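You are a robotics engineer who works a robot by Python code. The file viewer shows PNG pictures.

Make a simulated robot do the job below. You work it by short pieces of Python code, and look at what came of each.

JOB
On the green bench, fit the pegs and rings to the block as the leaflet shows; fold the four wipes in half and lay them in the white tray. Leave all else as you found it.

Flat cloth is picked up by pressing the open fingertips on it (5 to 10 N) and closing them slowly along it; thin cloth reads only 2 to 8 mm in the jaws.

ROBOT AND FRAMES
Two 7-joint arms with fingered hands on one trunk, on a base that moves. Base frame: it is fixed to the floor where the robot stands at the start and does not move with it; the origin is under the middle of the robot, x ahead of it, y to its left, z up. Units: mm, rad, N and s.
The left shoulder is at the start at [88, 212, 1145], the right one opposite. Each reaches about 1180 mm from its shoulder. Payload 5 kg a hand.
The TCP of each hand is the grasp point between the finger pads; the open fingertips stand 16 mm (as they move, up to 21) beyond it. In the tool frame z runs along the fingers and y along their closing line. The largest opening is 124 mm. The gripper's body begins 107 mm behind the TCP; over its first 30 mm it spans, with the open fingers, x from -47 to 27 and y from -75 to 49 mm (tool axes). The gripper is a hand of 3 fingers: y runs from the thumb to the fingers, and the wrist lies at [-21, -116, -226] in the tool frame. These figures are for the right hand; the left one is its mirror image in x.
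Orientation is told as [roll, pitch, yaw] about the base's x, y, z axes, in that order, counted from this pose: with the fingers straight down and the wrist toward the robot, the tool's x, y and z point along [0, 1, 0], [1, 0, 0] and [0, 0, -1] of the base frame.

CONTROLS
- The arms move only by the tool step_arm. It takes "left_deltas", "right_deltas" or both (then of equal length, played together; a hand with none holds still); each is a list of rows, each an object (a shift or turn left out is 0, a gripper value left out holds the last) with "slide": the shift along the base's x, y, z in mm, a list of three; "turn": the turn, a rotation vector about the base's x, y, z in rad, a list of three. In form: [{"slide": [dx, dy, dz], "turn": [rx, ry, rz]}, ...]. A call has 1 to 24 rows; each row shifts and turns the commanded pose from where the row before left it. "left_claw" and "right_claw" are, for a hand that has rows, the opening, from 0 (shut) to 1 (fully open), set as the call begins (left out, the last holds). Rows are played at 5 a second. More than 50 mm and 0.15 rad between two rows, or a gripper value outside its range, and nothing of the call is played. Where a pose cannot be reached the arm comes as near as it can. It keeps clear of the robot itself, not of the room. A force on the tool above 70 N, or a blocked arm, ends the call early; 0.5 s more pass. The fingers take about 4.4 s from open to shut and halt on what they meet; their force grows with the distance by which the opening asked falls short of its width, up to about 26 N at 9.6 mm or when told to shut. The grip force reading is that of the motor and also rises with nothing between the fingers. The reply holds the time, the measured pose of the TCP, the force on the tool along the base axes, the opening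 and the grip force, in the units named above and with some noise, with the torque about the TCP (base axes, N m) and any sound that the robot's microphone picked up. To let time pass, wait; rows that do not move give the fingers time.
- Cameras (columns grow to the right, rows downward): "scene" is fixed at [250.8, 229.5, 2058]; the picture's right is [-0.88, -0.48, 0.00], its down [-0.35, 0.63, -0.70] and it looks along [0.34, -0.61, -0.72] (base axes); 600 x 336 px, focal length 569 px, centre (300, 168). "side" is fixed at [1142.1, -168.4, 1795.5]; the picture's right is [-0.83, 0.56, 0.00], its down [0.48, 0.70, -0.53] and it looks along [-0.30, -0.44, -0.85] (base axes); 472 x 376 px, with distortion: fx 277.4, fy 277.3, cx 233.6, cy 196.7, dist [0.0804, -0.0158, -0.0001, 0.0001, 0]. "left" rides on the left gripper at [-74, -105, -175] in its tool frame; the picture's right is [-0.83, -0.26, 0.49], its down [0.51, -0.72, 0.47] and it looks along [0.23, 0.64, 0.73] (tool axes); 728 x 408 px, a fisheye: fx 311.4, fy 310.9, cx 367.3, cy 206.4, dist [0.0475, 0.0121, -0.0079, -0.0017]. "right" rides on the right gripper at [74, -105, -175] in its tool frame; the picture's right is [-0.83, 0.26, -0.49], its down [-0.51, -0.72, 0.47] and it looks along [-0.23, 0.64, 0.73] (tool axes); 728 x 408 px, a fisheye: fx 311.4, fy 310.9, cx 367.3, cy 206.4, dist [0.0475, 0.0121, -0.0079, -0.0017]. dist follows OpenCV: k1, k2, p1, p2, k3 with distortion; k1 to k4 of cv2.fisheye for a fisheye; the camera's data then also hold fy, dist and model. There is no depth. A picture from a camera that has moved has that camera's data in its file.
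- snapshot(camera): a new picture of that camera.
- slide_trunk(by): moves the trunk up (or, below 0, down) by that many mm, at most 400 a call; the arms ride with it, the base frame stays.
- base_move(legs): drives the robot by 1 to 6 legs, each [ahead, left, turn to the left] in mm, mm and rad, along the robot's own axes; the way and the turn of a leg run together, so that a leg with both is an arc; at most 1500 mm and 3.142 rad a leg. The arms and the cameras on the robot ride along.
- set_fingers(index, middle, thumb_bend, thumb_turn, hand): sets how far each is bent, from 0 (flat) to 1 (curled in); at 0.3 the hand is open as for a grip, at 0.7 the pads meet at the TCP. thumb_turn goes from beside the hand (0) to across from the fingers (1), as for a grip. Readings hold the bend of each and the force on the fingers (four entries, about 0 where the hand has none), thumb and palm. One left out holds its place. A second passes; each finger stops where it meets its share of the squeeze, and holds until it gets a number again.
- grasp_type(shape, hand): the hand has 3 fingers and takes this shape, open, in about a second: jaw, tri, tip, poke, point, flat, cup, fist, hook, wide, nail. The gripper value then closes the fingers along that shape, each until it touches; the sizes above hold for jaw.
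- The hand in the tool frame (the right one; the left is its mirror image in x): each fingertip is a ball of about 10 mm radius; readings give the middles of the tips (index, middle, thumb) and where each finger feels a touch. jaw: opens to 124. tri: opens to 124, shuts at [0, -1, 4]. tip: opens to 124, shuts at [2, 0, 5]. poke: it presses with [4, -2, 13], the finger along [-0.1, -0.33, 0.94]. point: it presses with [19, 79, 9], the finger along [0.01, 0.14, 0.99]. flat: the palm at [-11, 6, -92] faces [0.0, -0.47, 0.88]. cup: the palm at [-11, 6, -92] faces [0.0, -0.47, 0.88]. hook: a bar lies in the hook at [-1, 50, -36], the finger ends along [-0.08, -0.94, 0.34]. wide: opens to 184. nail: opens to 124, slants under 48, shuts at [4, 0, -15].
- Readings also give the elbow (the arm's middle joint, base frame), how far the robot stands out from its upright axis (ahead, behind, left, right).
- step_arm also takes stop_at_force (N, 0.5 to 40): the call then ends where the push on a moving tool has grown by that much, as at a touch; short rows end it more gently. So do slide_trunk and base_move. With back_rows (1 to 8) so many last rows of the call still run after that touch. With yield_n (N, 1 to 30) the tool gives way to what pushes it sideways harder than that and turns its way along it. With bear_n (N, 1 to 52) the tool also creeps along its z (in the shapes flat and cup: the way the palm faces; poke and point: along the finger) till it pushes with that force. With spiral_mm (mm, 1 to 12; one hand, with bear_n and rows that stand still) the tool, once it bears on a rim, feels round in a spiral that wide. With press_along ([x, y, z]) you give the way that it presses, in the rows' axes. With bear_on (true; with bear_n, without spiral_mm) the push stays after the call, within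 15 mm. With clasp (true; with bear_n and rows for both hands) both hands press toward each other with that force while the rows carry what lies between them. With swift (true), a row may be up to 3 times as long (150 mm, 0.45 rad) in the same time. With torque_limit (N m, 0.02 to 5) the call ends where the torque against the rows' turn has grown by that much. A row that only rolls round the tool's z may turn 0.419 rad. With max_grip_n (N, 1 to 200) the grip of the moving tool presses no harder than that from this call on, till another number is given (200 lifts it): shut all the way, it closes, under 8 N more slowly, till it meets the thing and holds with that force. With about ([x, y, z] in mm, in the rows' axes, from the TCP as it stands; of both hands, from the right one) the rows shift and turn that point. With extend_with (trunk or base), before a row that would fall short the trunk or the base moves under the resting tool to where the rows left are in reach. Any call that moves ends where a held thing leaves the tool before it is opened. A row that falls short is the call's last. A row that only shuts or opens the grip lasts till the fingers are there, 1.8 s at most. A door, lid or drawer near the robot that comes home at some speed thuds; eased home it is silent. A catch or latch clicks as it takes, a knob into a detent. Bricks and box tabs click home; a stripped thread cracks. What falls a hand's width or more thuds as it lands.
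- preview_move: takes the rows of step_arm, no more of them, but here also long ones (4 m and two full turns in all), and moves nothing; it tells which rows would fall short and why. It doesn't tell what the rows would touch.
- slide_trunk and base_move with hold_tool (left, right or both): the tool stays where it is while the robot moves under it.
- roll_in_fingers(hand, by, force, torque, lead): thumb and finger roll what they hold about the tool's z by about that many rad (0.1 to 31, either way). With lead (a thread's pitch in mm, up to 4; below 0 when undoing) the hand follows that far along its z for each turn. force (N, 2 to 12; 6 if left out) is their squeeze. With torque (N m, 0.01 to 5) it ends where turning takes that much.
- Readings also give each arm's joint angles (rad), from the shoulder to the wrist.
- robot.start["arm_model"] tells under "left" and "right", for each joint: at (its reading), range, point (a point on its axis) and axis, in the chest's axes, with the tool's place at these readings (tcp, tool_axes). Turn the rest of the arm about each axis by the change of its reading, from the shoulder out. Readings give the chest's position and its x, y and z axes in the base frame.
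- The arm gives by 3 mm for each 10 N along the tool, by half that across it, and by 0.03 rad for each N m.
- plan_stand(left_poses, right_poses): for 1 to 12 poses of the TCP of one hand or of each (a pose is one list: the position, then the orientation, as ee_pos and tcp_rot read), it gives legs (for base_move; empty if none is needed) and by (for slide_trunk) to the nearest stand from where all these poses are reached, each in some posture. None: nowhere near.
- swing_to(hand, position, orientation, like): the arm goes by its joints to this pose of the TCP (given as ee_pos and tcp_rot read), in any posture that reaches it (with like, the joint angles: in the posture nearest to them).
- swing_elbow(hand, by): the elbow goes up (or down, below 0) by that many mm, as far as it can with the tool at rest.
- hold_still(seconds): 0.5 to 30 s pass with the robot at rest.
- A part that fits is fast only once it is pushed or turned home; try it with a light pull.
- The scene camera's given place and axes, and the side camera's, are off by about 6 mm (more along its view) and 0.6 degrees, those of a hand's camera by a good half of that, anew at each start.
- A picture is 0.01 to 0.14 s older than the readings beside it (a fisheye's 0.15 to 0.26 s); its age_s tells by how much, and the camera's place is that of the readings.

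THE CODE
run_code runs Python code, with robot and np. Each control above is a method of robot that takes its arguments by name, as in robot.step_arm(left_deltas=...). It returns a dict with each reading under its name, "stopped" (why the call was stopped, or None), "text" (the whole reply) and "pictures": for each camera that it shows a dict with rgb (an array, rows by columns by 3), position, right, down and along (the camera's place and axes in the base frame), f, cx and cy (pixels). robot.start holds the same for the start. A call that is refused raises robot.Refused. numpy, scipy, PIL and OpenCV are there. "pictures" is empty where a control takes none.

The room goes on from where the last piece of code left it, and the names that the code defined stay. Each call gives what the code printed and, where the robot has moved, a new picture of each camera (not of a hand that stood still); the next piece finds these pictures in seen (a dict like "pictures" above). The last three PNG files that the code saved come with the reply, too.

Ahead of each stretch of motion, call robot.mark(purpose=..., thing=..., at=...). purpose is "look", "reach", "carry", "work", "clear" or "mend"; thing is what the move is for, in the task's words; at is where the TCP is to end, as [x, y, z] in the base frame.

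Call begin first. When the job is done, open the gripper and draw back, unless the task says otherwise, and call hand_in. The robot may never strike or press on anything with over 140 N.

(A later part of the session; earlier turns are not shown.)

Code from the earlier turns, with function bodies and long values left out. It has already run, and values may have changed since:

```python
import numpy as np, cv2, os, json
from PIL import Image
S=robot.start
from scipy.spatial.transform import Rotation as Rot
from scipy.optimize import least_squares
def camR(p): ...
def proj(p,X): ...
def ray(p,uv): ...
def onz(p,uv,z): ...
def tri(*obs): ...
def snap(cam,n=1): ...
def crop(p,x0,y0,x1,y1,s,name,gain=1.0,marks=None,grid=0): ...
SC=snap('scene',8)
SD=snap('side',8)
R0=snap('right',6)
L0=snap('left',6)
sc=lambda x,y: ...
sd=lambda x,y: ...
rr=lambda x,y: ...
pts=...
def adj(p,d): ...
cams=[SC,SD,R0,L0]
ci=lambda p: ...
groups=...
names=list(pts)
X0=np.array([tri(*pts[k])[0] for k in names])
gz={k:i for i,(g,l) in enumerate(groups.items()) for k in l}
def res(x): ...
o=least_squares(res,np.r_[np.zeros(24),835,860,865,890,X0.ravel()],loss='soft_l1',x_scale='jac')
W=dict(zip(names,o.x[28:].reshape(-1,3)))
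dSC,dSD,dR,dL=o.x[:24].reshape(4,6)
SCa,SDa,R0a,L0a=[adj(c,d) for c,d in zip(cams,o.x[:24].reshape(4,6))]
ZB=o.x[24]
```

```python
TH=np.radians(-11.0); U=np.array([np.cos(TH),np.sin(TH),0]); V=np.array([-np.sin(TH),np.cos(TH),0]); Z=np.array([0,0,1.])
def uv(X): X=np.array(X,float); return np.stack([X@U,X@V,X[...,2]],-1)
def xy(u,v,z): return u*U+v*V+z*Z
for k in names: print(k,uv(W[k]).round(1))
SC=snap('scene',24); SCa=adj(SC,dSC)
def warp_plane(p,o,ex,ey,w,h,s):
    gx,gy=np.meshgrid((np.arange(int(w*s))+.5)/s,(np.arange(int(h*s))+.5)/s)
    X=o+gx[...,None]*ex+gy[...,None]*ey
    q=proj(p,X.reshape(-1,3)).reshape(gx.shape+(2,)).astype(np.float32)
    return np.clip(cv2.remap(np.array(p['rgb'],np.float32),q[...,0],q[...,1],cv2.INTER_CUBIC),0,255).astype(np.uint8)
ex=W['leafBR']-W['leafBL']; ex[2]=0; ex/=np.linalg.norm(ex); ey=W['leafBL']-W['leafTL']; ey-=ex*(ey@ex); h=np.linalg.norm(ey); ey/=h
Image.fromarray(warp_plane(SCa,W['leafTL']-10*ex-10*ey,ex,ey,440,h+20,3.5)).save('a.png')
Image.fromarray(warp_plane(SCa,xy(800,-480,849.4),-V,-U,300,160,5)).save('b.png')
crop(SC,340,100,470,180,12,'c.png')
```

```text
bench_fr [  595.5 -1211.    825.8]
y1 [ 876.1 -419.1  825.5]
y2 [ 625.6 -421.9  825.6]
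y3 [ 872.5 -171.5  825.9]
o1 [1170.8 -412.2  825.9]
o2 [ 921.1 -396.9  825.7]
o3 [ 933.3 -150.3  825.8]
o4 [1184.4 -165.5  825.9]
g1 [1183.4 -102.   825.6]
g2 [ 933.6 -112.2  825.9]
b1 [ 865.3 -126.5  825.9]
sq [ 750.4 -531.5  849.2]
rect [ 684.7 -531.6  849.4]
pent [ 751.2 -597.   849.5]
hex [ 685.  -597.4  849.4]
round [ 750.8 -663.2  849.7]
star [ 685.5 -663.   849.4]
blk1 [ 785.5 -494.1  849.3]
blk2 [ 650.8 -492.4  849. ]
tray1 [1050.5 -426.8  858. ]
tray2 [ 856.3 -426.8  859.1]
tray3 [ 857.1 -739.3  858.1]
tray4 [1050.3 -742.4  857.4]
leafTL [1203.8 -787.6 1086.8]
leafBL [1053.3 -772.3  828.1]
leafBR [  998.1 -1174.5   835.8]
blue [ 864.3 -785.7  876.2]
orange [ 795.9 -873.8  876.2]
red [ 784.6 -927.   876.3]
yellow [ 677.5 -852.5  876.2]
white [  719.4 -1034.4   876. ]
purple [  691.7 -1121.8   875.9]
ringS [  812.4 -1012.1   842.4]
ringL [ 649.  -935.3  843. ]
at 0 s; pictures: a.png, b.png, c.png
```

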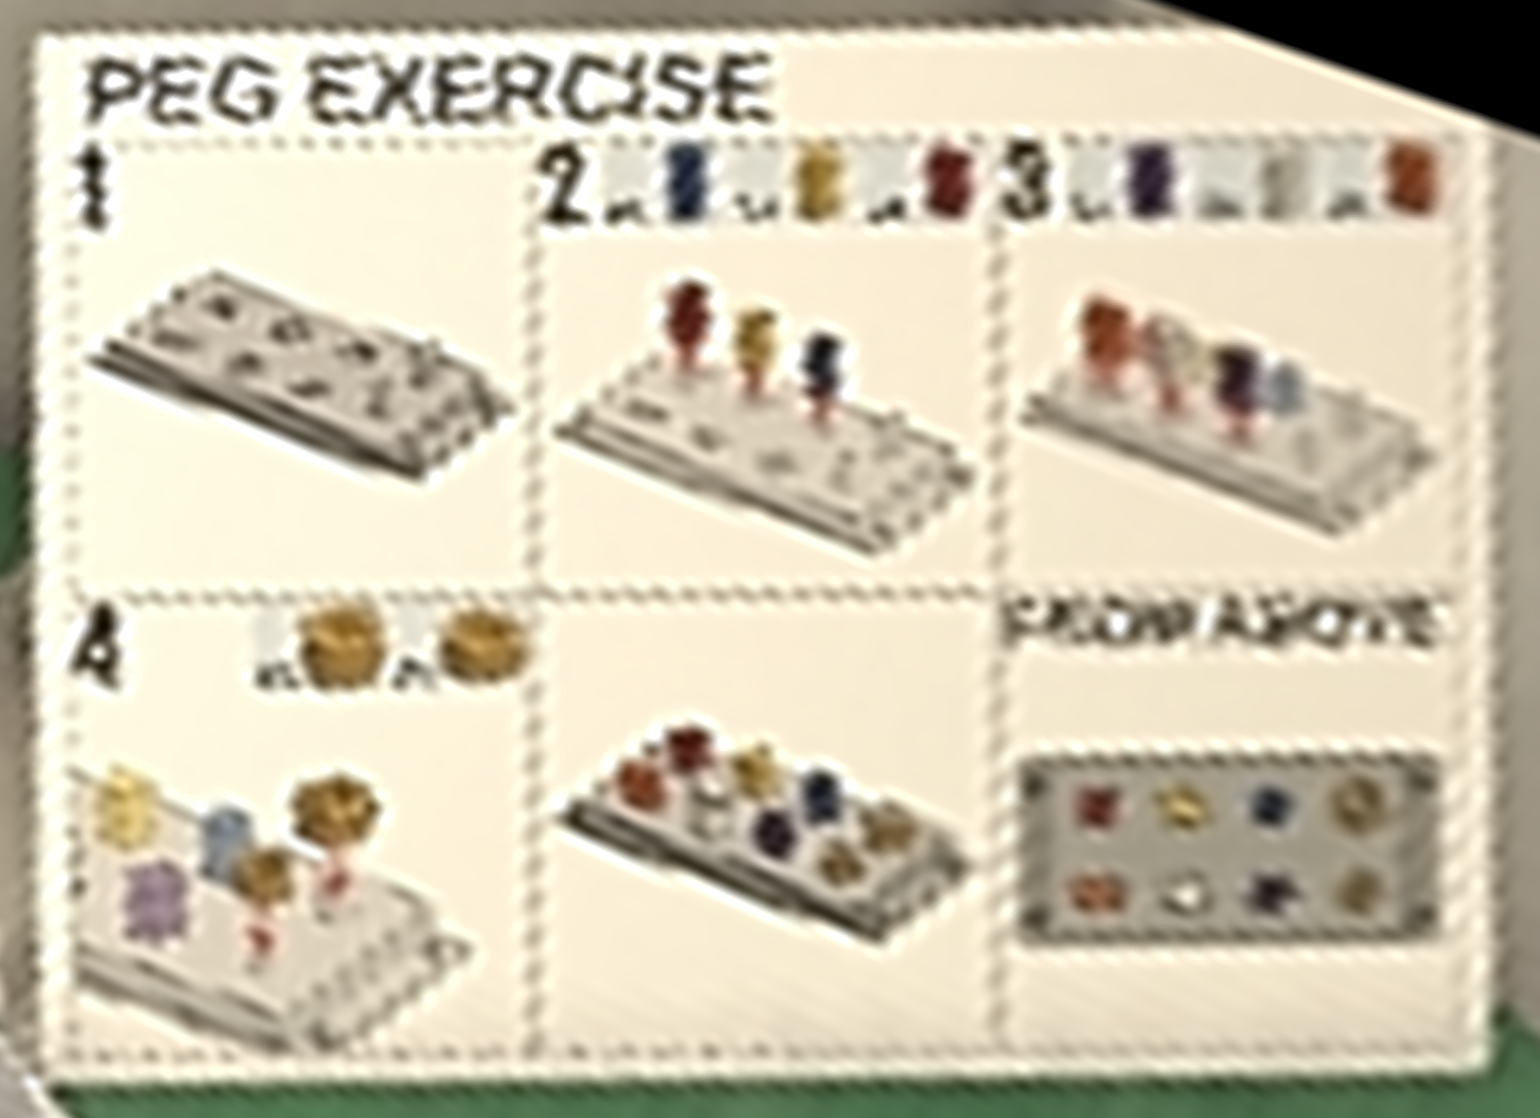

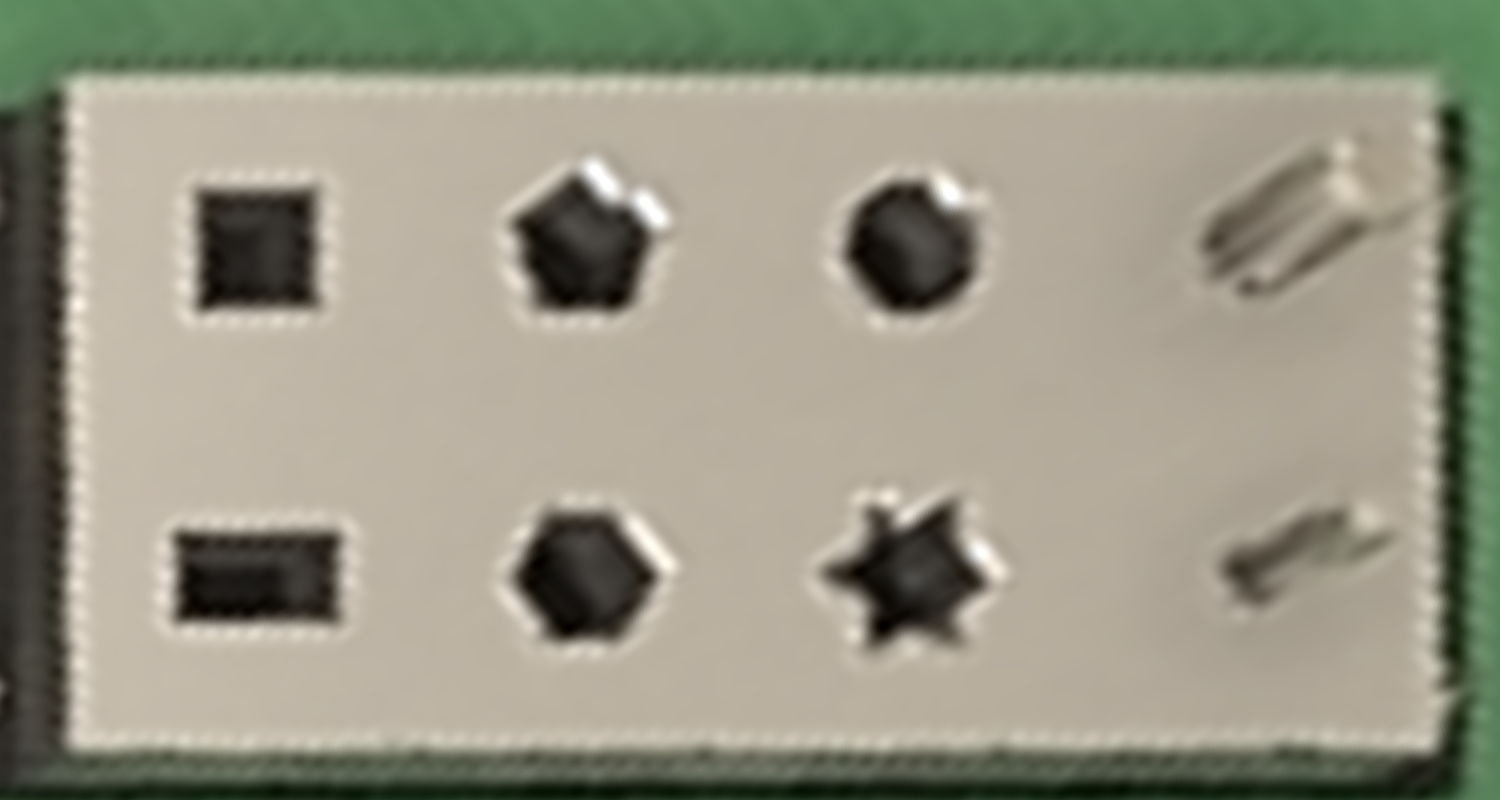

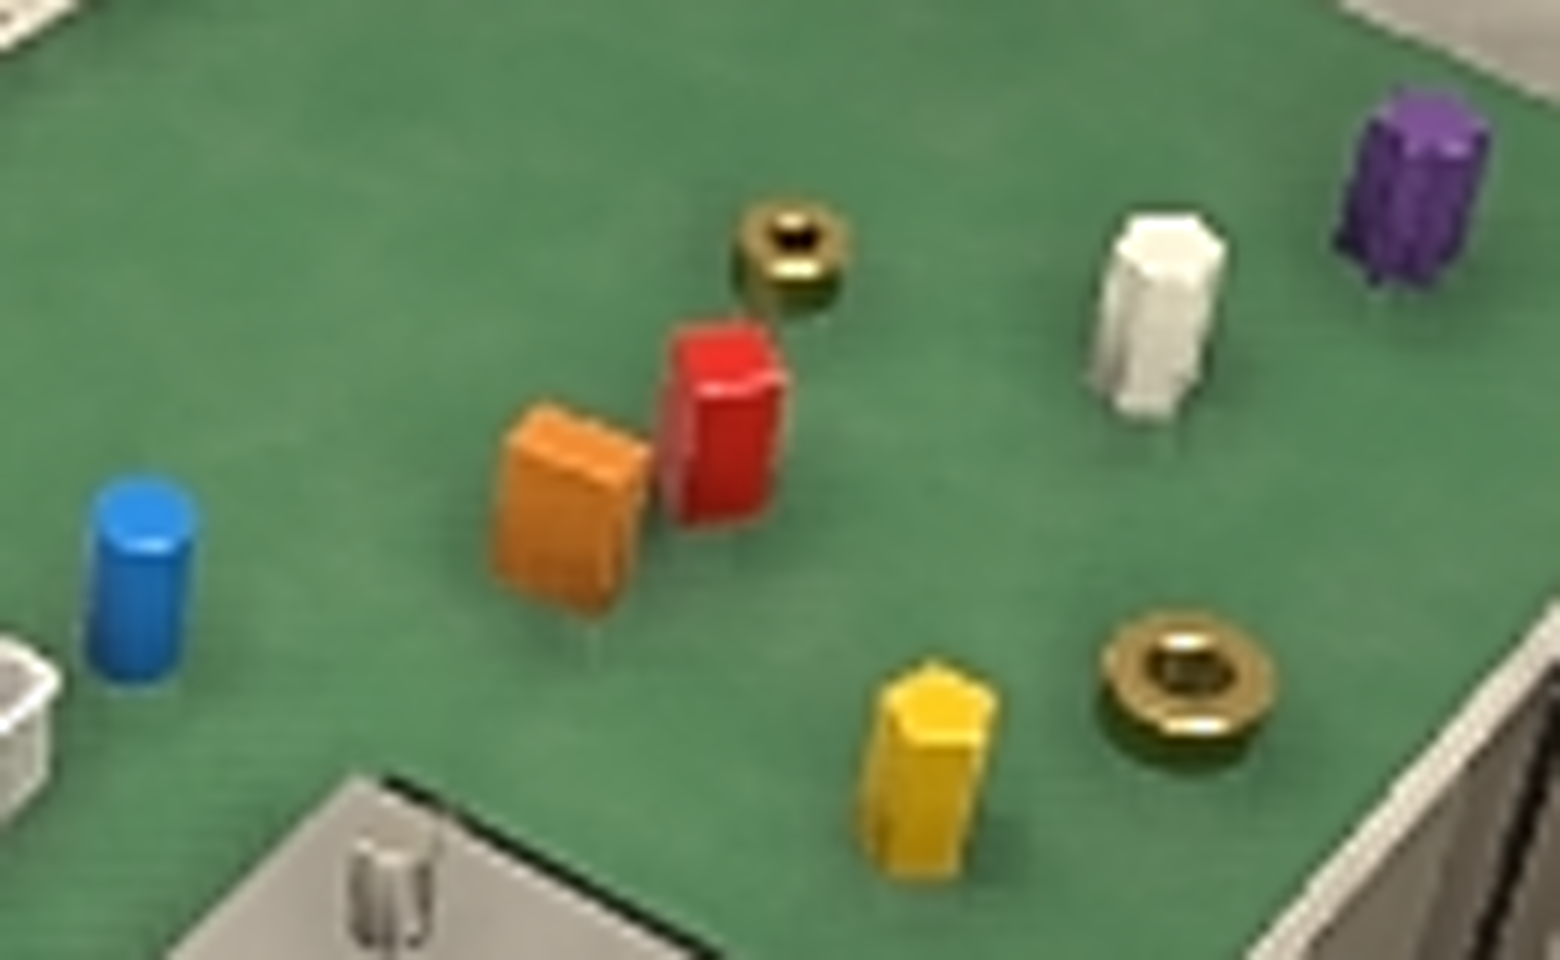

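```python
AM=S['arm_model']
R00=np.array([[0,1,0],[1,0,0],[0,0,-1.]]).T   # columns: tool axes
def Rtool(rpy): return Rot.from_euler('xyz',rpy).as_matrix()@R00
def rpy_of(R): return Rot.from_matrix(R@R00.T).as_euler('xyz')
def fk(hand,q,cp,cax):
    m=AM[hand]; T=np.eye(4); P=[]
    for i in range(7):
        a=np.array(m['axis'][i]); a=a/np.linalg.norm(a); p=np.array(m['point'][i]); P.append((T@np.r_[p,1])[:3])
        R=Rot.from_rotvec(a*(q[i]-m['at'][i])).as_matrix(); A=np.eye(4); A[:3,:3]=R; A[:3,3]=p-R@p; T=T@A
    C=np.array(cax).T; cp=np.array(cp)
    tcp=C@(T@np.r_[m['tcp'],1])[:3]+cp; Rt=C@T[:3,:3]@np.array(m['tool_axes']).T
    return tcp,Rt,np.array(P)@C.T+cp
print(fk('right',S['right_joint angles'],S['chest position'],S['chest axes']))
print(fk('left',S['left_joint angles'],S['chest position'],S['chest axes']))
Image.fromarray(warp_plane(SCa,xy(900,-750,876.2),-V,-U,410,280,4)).save('b.png')
Image.fromarray(warp_plane(SDa,xy(900,-750,876.2),-V,-U,410,280,4)).save('c.png')
import inspect
print([m for m in dir(robot) if not m.startswith('_')])
```

```text
(array([ 253.772, -704.465,  960.47 ]), array([[-0.001,  1.   ,  0.001],
       [ 1.   ,  0.001,  0.001],
       [ 0.001,  0.001, -1.   ]]), array([[  88.034, -128.1  , 1144.846],
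       [  88.034, -211.8  , 1144.846],
       [  12.423, -304.618, 1065.628],
       [-147.363, -548.555,  897.032],
       [ -61.436, -628.503,  983.624],
       [ 137.796, -726.149, 1185.887],
       [ 170.979, -726.086, 1141.976]]))
(array([ 838.968, -126.948, 1045.51 ]), array([[ 0.006,  1.   , -0.   ],
       [ 1.   , -0.006, -0.001],
       [-0.001, -0.   , -1.   ]]), array([[  88.034,  127.8  , 1144.846],
       [  88.034,  211.6  , 1144.846],
       [ 227.815,  243.63 , 1138.801],
       [ 562.007,  285.262, 1135.917],
       [ 637.028,  167.364, 1177.552],
       [ 723.323, -104.635, 1270.957],
       [ 756.46 , -104.888, 1227.012]]))
['Refused', 'start']
at 0 s; pictures: b.png, c.png
```

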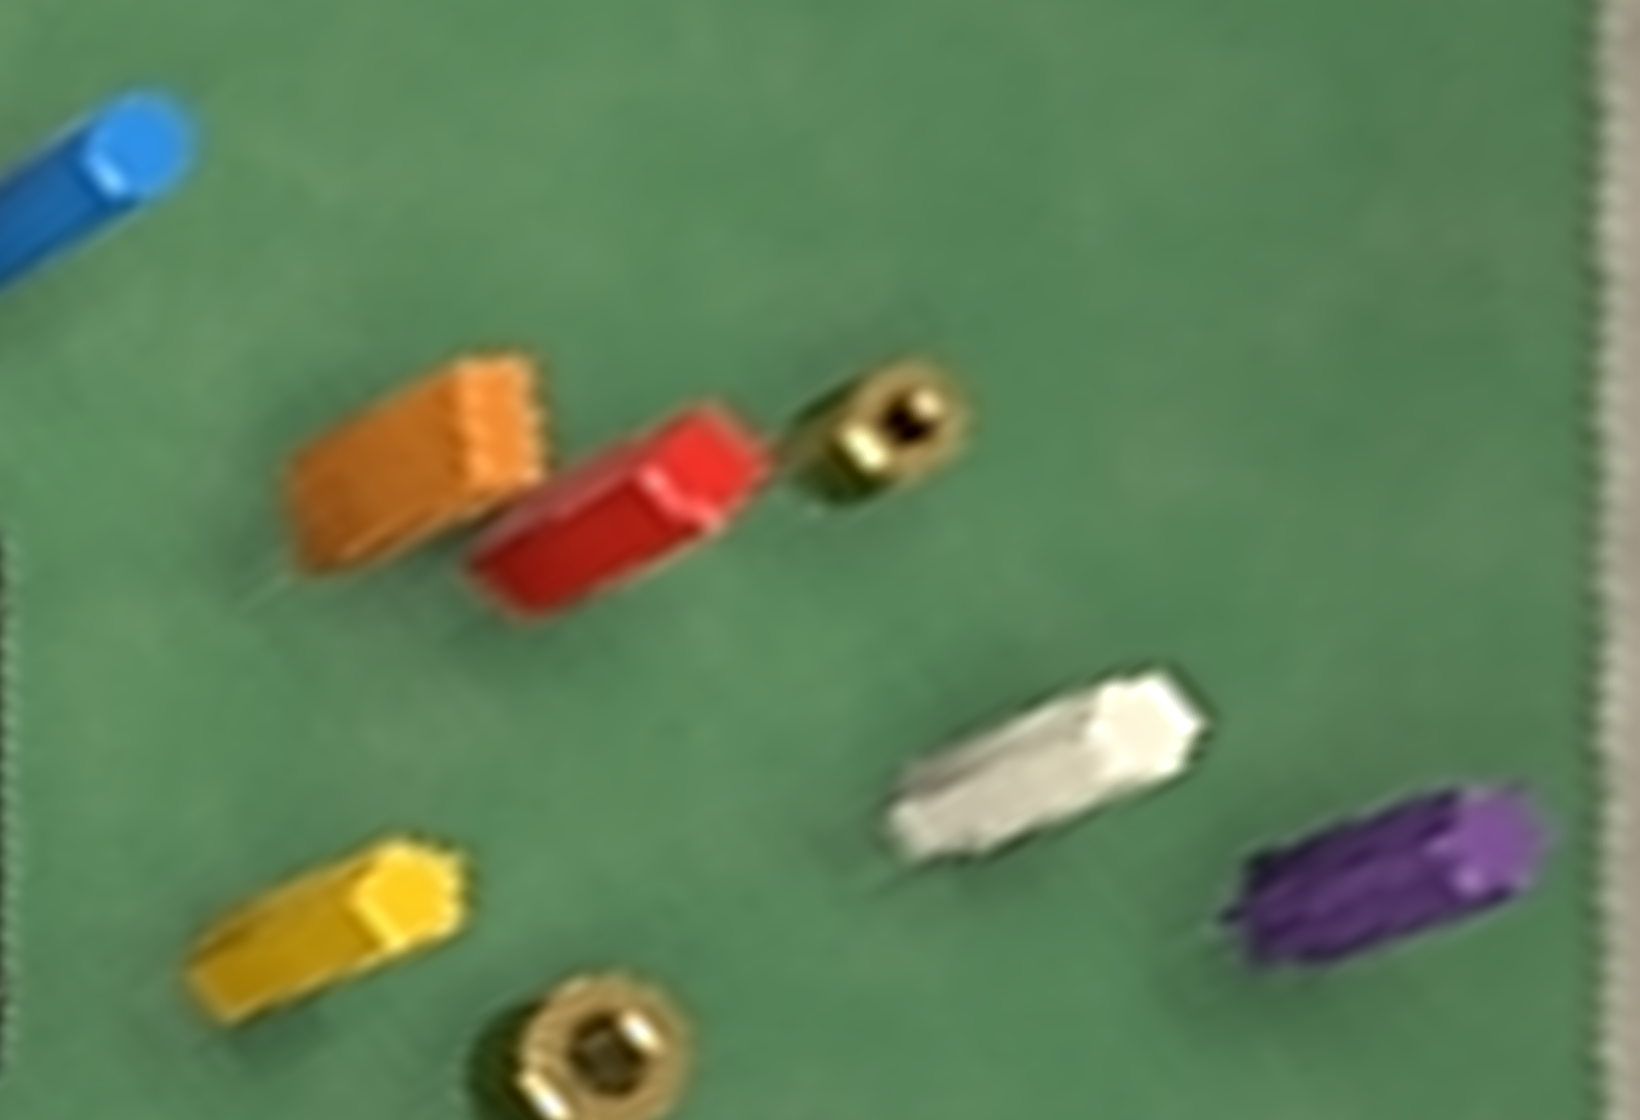

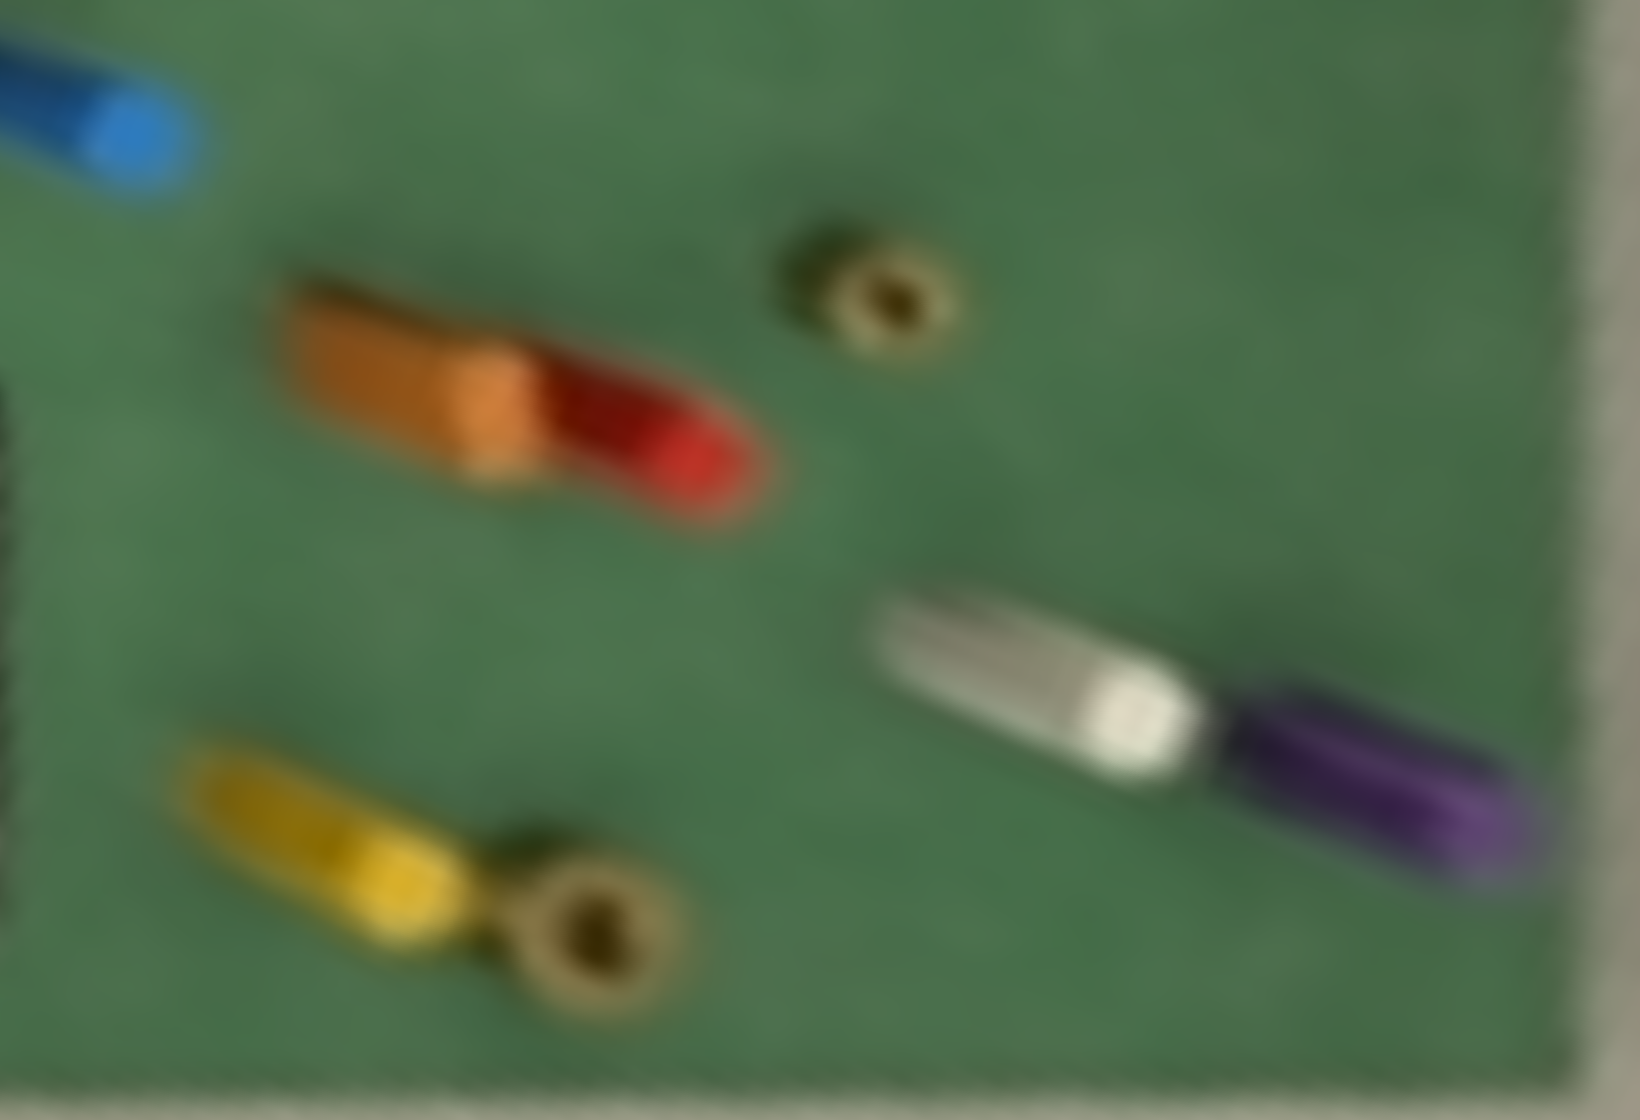

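```python
def Ryaw(a_deg): return Rtool([0,0,TH+np.radians(a_deg)])   # yaw in bench frame
def chest_at(u,v,hd=TH,cp0=S['chest position'],ca0=S['chest axes']):
    Rz=Rot.from_euler('z',hd).as_matrix(); return xy(u,v,0)+Rz@np.array(cp0), (Rz@np.array(ca0).T).T
def ik(hand,pos,R,q0,cp,ca,w=0.02):
    lo,hi=np.array(AM[hand]['range']).T; q0=np.array(q0); mid=(lo+hi)/2
    def f(q):
        t,Rt,P=fk(hand,q,cp,ca)
        return np.r_[(t-pos)/10,Rot.from_matrix(Rt@R.T).as_rotvec()*30,w*(q-q0),0.03*((q-mid)/(hi-lo)*2)**3]
    o=least_squares(f,np.clip(q0,lo+.03,hi-.03),bounds=(lo+.02,hi-.02)); q=o.x
    t,Rt,P=fk(hand,q,cp,ca)
    return q,np.linalg.norm(t-pos),P,np.minimum(q-lo,hi-q)
cp,ca=chest_at(50,-380)
q=S['right_joint angles']
for nm,(u,v,z,a) in dict(over=(600,-950,980,0),blue=(864,-786,868,0),rnd=(751,-663,875,0),yel=(678,-853,868,20),pent=(751,-597,875,0),red=(785,-927,868,-48),sq=(750,-531,875,0),pur=(692,-1122,868,0),star=(685,-663,875,0),ora=(796,-874,868,96),rect=(685,-532,875,0),ora2=(796,-874,868,-84),rect2=(685,-532,875,0),rs=(812,-1012,835,0)).items():
    q,e,P,m=ik('right',xy(u,v,z),Ryaw(a),q,cp,ca)
    print(nm,round(e,1),q.round(2),'elbow',uv(P[3]).round(),'marg',m.min().round(2),m.argmin())
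```

```text
over 0.0 [-0.21  1.28  1.09  2.11  1.35 -1.29  0.29] elbow [   75. -1060.  1059.] marg 0.4 3
blue 0.0 [-0.59  2.05  0.94  1.74  1.22 -0.76  0.83] elbow [  372. -1004.  1220.] marg 0.52 1
rnd 0.0 [-0.49  2.05  0.86  2.14  0.98 -0.94  1.27] elbow [  363. -1004.  1243.] marg 0.38 3
yel 0.0 [-0.32  1.55  0.79  2.03  1.43 -0.84  0.13] elbow [  164. -1071.  1134.] marg 0.48 3
pent 0.0 [-0.56  2.16  0.95  2.16  0.95 -1.01  1.4 ] elbow [ 412. -972. 1247.] marg 0.36 3
red 0.0 [-0.41  1.92  0.74  1.84  1.   -1.2   1.6 ] elbow [  308. -1033.  1225.] marg 0.65 1
sq 0.0 [-0.57  2.31  0.96  2.16  0.95 -1.05  1.55] elbow [ 461. -924. 1268.] marg 0.25 1
pur 0.0 [-0.33  1.48  0.87  1.56  1.58 -0.88 -0.11] elbow [  140. -1071.  1117.] marg 0.82 0
star 0.0 [-0.48  1.93  0.87  2.3   0.92 -1.03  1.29] elbow [  319. -1030.  1220.] marg 0.21 3
ora 0.0 [-0.44  2.29  0.39  1.21 -0.22  1.26  1.15] elbow [ 432. -944. 1285.] marg 0.28 1
rect 0.0 [-0.35  2.38  0.7   2.32  0.89 -0.97  1.78] elbow [ 445. -904. 1341.] marg 0.18 1
ora2 0.0 [-0.42  2.23  0.65  1.74  1.3  -1.45  2.24] elbow [ 416. -956. 1289.] marg 0.33 1
rect2 0.0 [-0.48  2.29  0.87  2.32  0.89 -1.08  1.67] elbow [ 442. -934. 1288.] marg 0.19 3
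rs 0.0 [-0.5   1.81  0.77  1.52  1.58 -0.63  0.2 ] elbow [  272. -1050.  1188.] marg 0.66 0
at 0 s; pictures: none, as the robot has not moved
```

```python
ST={}
def rec(r,show=True,hands=('right',)):
    ST.update({k:v for k,v in r.items() if k not in('pictures',)})
    if show:
        print('t',r.get('clock'),'stopped',r.get('stopped'))
        for h in hands:
            if h+'_ee_pos' in r:
                rp=np.degrees(r[h+'_tcp_rot']); rp[2]-=np.degrees(TH)
                print(' ',h,'uvz',uv(r[h+'_ee_pos']).round(1),'rpy',rp.round(1),'F',r[h+'_contact_force'],'w',r[h+'_width'],'g',r[h+'_grip_force'],'elb',uv(r[h+'_elbow']).round())
    return r
robot.mark(purpose='reach',thing='blue peg',at=list(xy(864,-786,868)))
r=rec(robot.base_move(legs=[[-37,-381,float(TH)]],hold_tool='left'),hands=('left','right'))
print(r['text'])
```

```text
t 8.2 stopped None
  left uvz [ 847.4   40.1 1045.5] rpy [ 0.   0.1 10.8] F [0.3, 0.0, 0.0] w 123.6 g 0.0 elb [ 360.  227. 1116.]
  right uvz [  253.  -1082.8   960.3] rpy [0.1 0.  0.1] F [0.0, 0.0, -0.1] w 123.6 g 0.1 elb [-148. -927.  897.]
clock: 8.2
left_ee_pos: [839.5, -122.3, 1045.5]
left_tcp_rot: [0.0, 0.002, -0.004]
left_contact_force: [0.3, 0.0, 0.0]
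left_ft_torque: [-0.01, 0.03, 0.0]
left_width: 123.6
left_grip_force: 0.0
left_shape: jaw
left_bend: [0.3, 0.3, 0.3, 0.97]
left_finger forces: [0.0, 0.0, 0.0, 0.0, 0.1, 0.0]
left_fingertips: [[-9.2, 71.3, 3.9], [15.9, 72.2, 5.5], [-0.1, -72.4, 2.3]]
left_joint angles: [1.981, 1.03, -1.063, 1.621, 1.075, -1.443, 0.691]
left_elbow: [397.0, 153.9, 1115.9]
right_ee_pos: [41.7, -1111.2, 960.3]
right_tcp_rot: [0.002, 0.0, -0.19]
right_contact_force: [0.0, 0.0, -0.1]
right_ft_torque: [0.0, -0.01, 0.0]
right_width: 123.6
right_grip_force: 0.1
right_shape: jaw
right_bend: [0.3, 0.3, 0.3, 0.97]
right_finger forces: [0.1, 0.0, 0.0, 0.0, 0.0, 0.0]
right_fingertips: [[8.5, 71.5, 3.7], [-15.5, 71.8, 4.9], [-0.2, -71.1, 2.3]]
right_joint angles: [-0.182, 0.703, 1.553, 2.107, 1.511, -1.71, -0.335]
right_elbow: [-322.0, -882.1, 897.0]
trunk travel left (down, up): [-337.0, 227.0]
robot x, y, heading: [-71.1, -368.9, -0.192]
stands out: [940.0, 290.0, 700.0, 780.0]
chest position: [-2.7, -384.7, 1155.5]
chest axes: [[0.8212, -0.1597, -0.5479], [0.1908, 0.9816, -0.0002], [0.5379, -0.1044, 0.8366]]
at 8 s; pictures: scene, right, left, side
```

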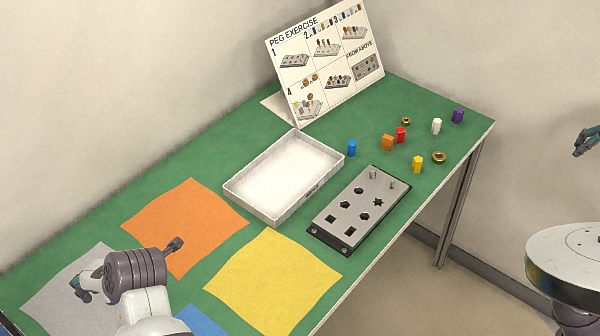

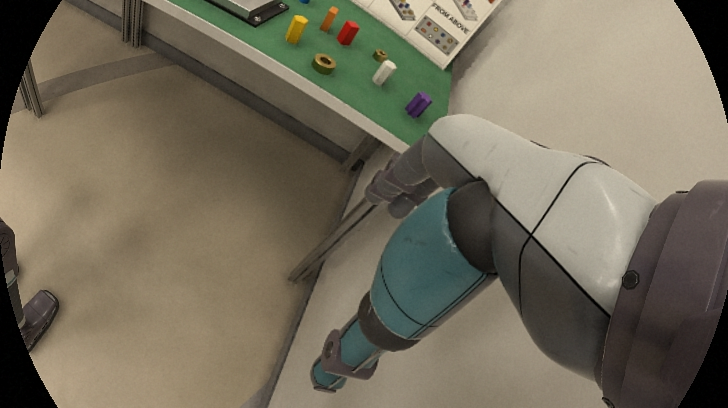

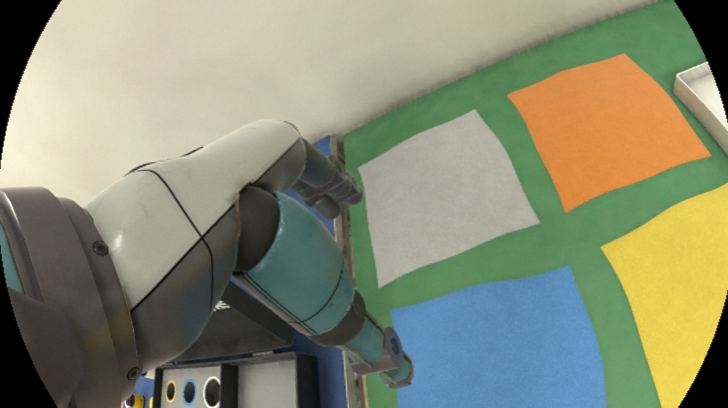

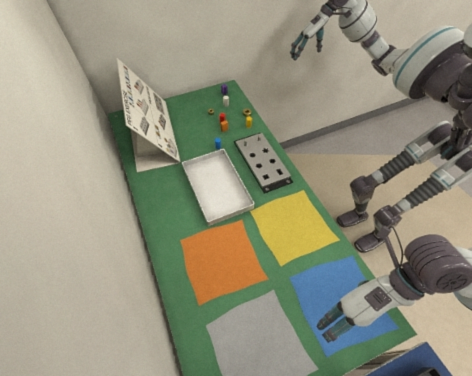

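```python
def pose(h='right'): return np.array(ST[h+'_ee_pos'],float),Rtool(ST[h+'_tcp_rot'])
def path(h,wps,v=42,w=0.13,smooth=True,start=None,N=None):
    p,R=start or pose(h); Ps=[p]; Rs=[R]; T=[0.]
    for wp in wps:
        q,Rq=np.array(wp[0],float),(wp[1] if wp[1] is not None else Rs[-1]); vv=wp[2] if len(wp)>2 else v
        a=np.linalg.norm(Rot.from_matrix(Rq@Rs[-1].T).as_rotvec())
        T.append(T[-1]+max(np.linalg.norm(q-Ps[-1])/vv,a/w,1e-3)); Ps.append(q); Rs.append(Rq)
    n=N or max(1,int(np.ceil(T[-1]))); ts=np.linspace(0,T[-1],n+1)
    if smooth: ts=np.r_[0,0,ts,T[-1],T[-1]]
    from scipy.spatial.transform import Slerp
    PP=np.array([np.interp(ts,T,np.array(Ps)[:,i]) for i in range(3)]).T
    RR=Slerp(T,Rot.from_matrix(Rs))(np.clip(ts,0,T[-1]))
    if smooth:
        PP=.25*PP[:-2]+.5*PP[1:-1]+.25*PP[2:]
        RR=[Rot.concatenate([RR[i],RR[i+1],RR[i+2]]).mean(weights=[1,2,1]) for i in range(len(ts)-2)]
    return [dict(slide=[float(x) for x in PP[i+1]-PP[i]],turn=[float(x) for x in (RR[i+1]*RR[i].inv()).as_rotvec()]) for i in range(len(PP)-1)]
def play(h,rows,claw=None,show=True,**kw):
    for i in range(0,len(rows),24):
        a={h+'_deltas':rows[i:i+24]}
        if claw is not None and i==0: a[h+'_claw']=float(claw)
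        r=rec(robot.step_arm(**a,**kw),show=show and (i+24>=len(rows)),hands=(h,))
        if r['stopped']:
            print('STOPPED',r['stopped']); break
    return r
def go(h,wps,claw=None,v=42,w=0.13,smooth=True,**kw): return play(h,path(h,wps,v,w,smooth),claw,**kw)
VIEWS=[]
def view(h='right',n=5,tag=''):
    p=snap(h,n); p['tcp']=np.array(ST[h+'_ee_pos']); p['rpy']=np.array(ST[h+'_tcp_rot']); p['tips']=np.array(ST[h+'_fingertips']); p['tag']=tag; VIEWS.append(p); return p
v0=view(tag='stand')
rows=path('right',[(xy(690,-870,955),Ryaw(0))])
print(len(rows)); print(robot.preview_move(right_deltas=rows)['text'][:600])
robot.mark(purpose='reach',thing='blue peg',at=list(xy(864,-786,868)))
r=play('right',rows,claw=0.48)
print(r['right_fingertips'],r['right_joint angles'])
v1=view(tag='way1'); crop(v1,0,0,728,408,2,'a.png',grid=20)
```

```text
14
every row is in reach
right fingertips at the last pose, as now bent (base frame): [[583.0, -990.0, 951.0], [579.0, -1015.0, 950.0], [441.0, -972.0, 953.0]]
t 11.6 stopped None
  right uvz [ 689.8 -870.3  955.4] rpy [-0.1  0.1 -0.3] F [0.1, 0.0, -0.1] w 59.1 g 0.2 elb [  165. -1061.  1197.]
[[8.3, 38.6, 5.4], [-14.5, 38.9, 4.6], [0.3, -40.7, 3.1]] [-0.098, 1.712, 0.679, 1.958, 1.328, -0.969, 0.593]
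at 12 s; pictures: scene, right, side, a.png
```

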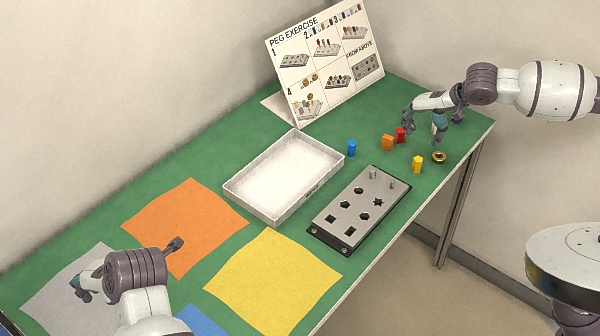

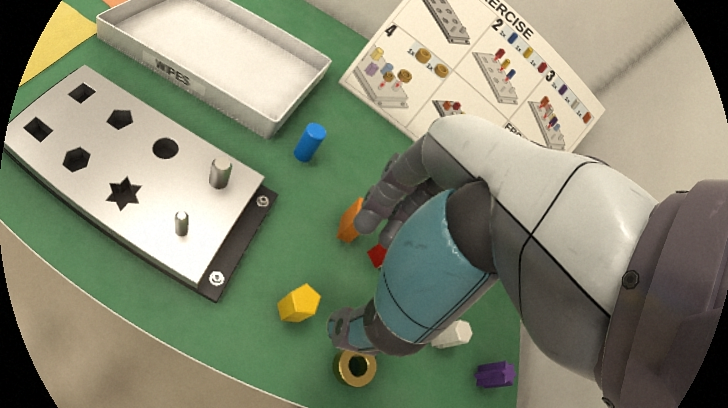

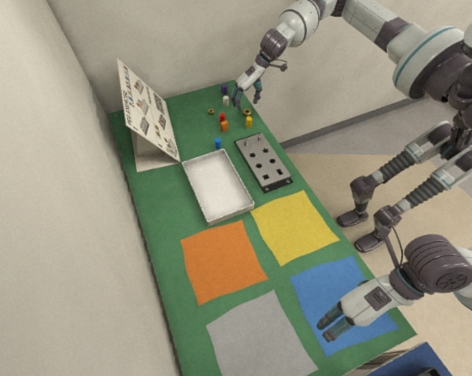

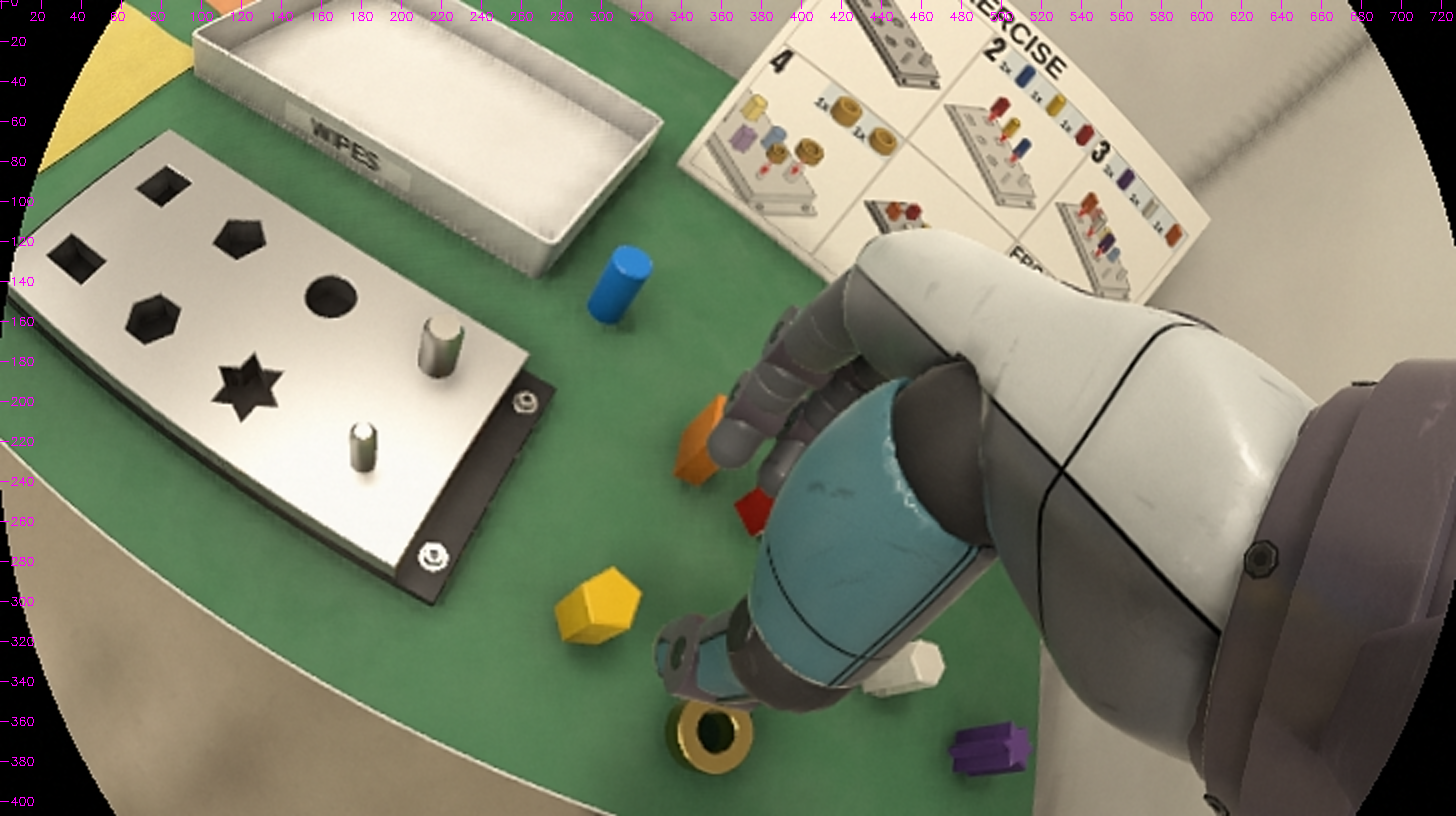

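```python
v1a=adj(v1,dR)
Image.fromarray(warp_plane(v1a,xy(800,-480,849.4),-V,-U,310,170,5)).save('a.png')
Image.fromarray(warp_plane(v1a,xy(900,-750,876.2),-V,-U,410,300,4)).save('b.png')
crop(v1,260,110,540,400,4,'c.png',grid=20,marks=proj(v1a,[W[k] for k in ['blue','yellow','white','purple','ringL','orange','red']]))
```

```text
at 12 s; pictures: a.png, b.png, c.png
```

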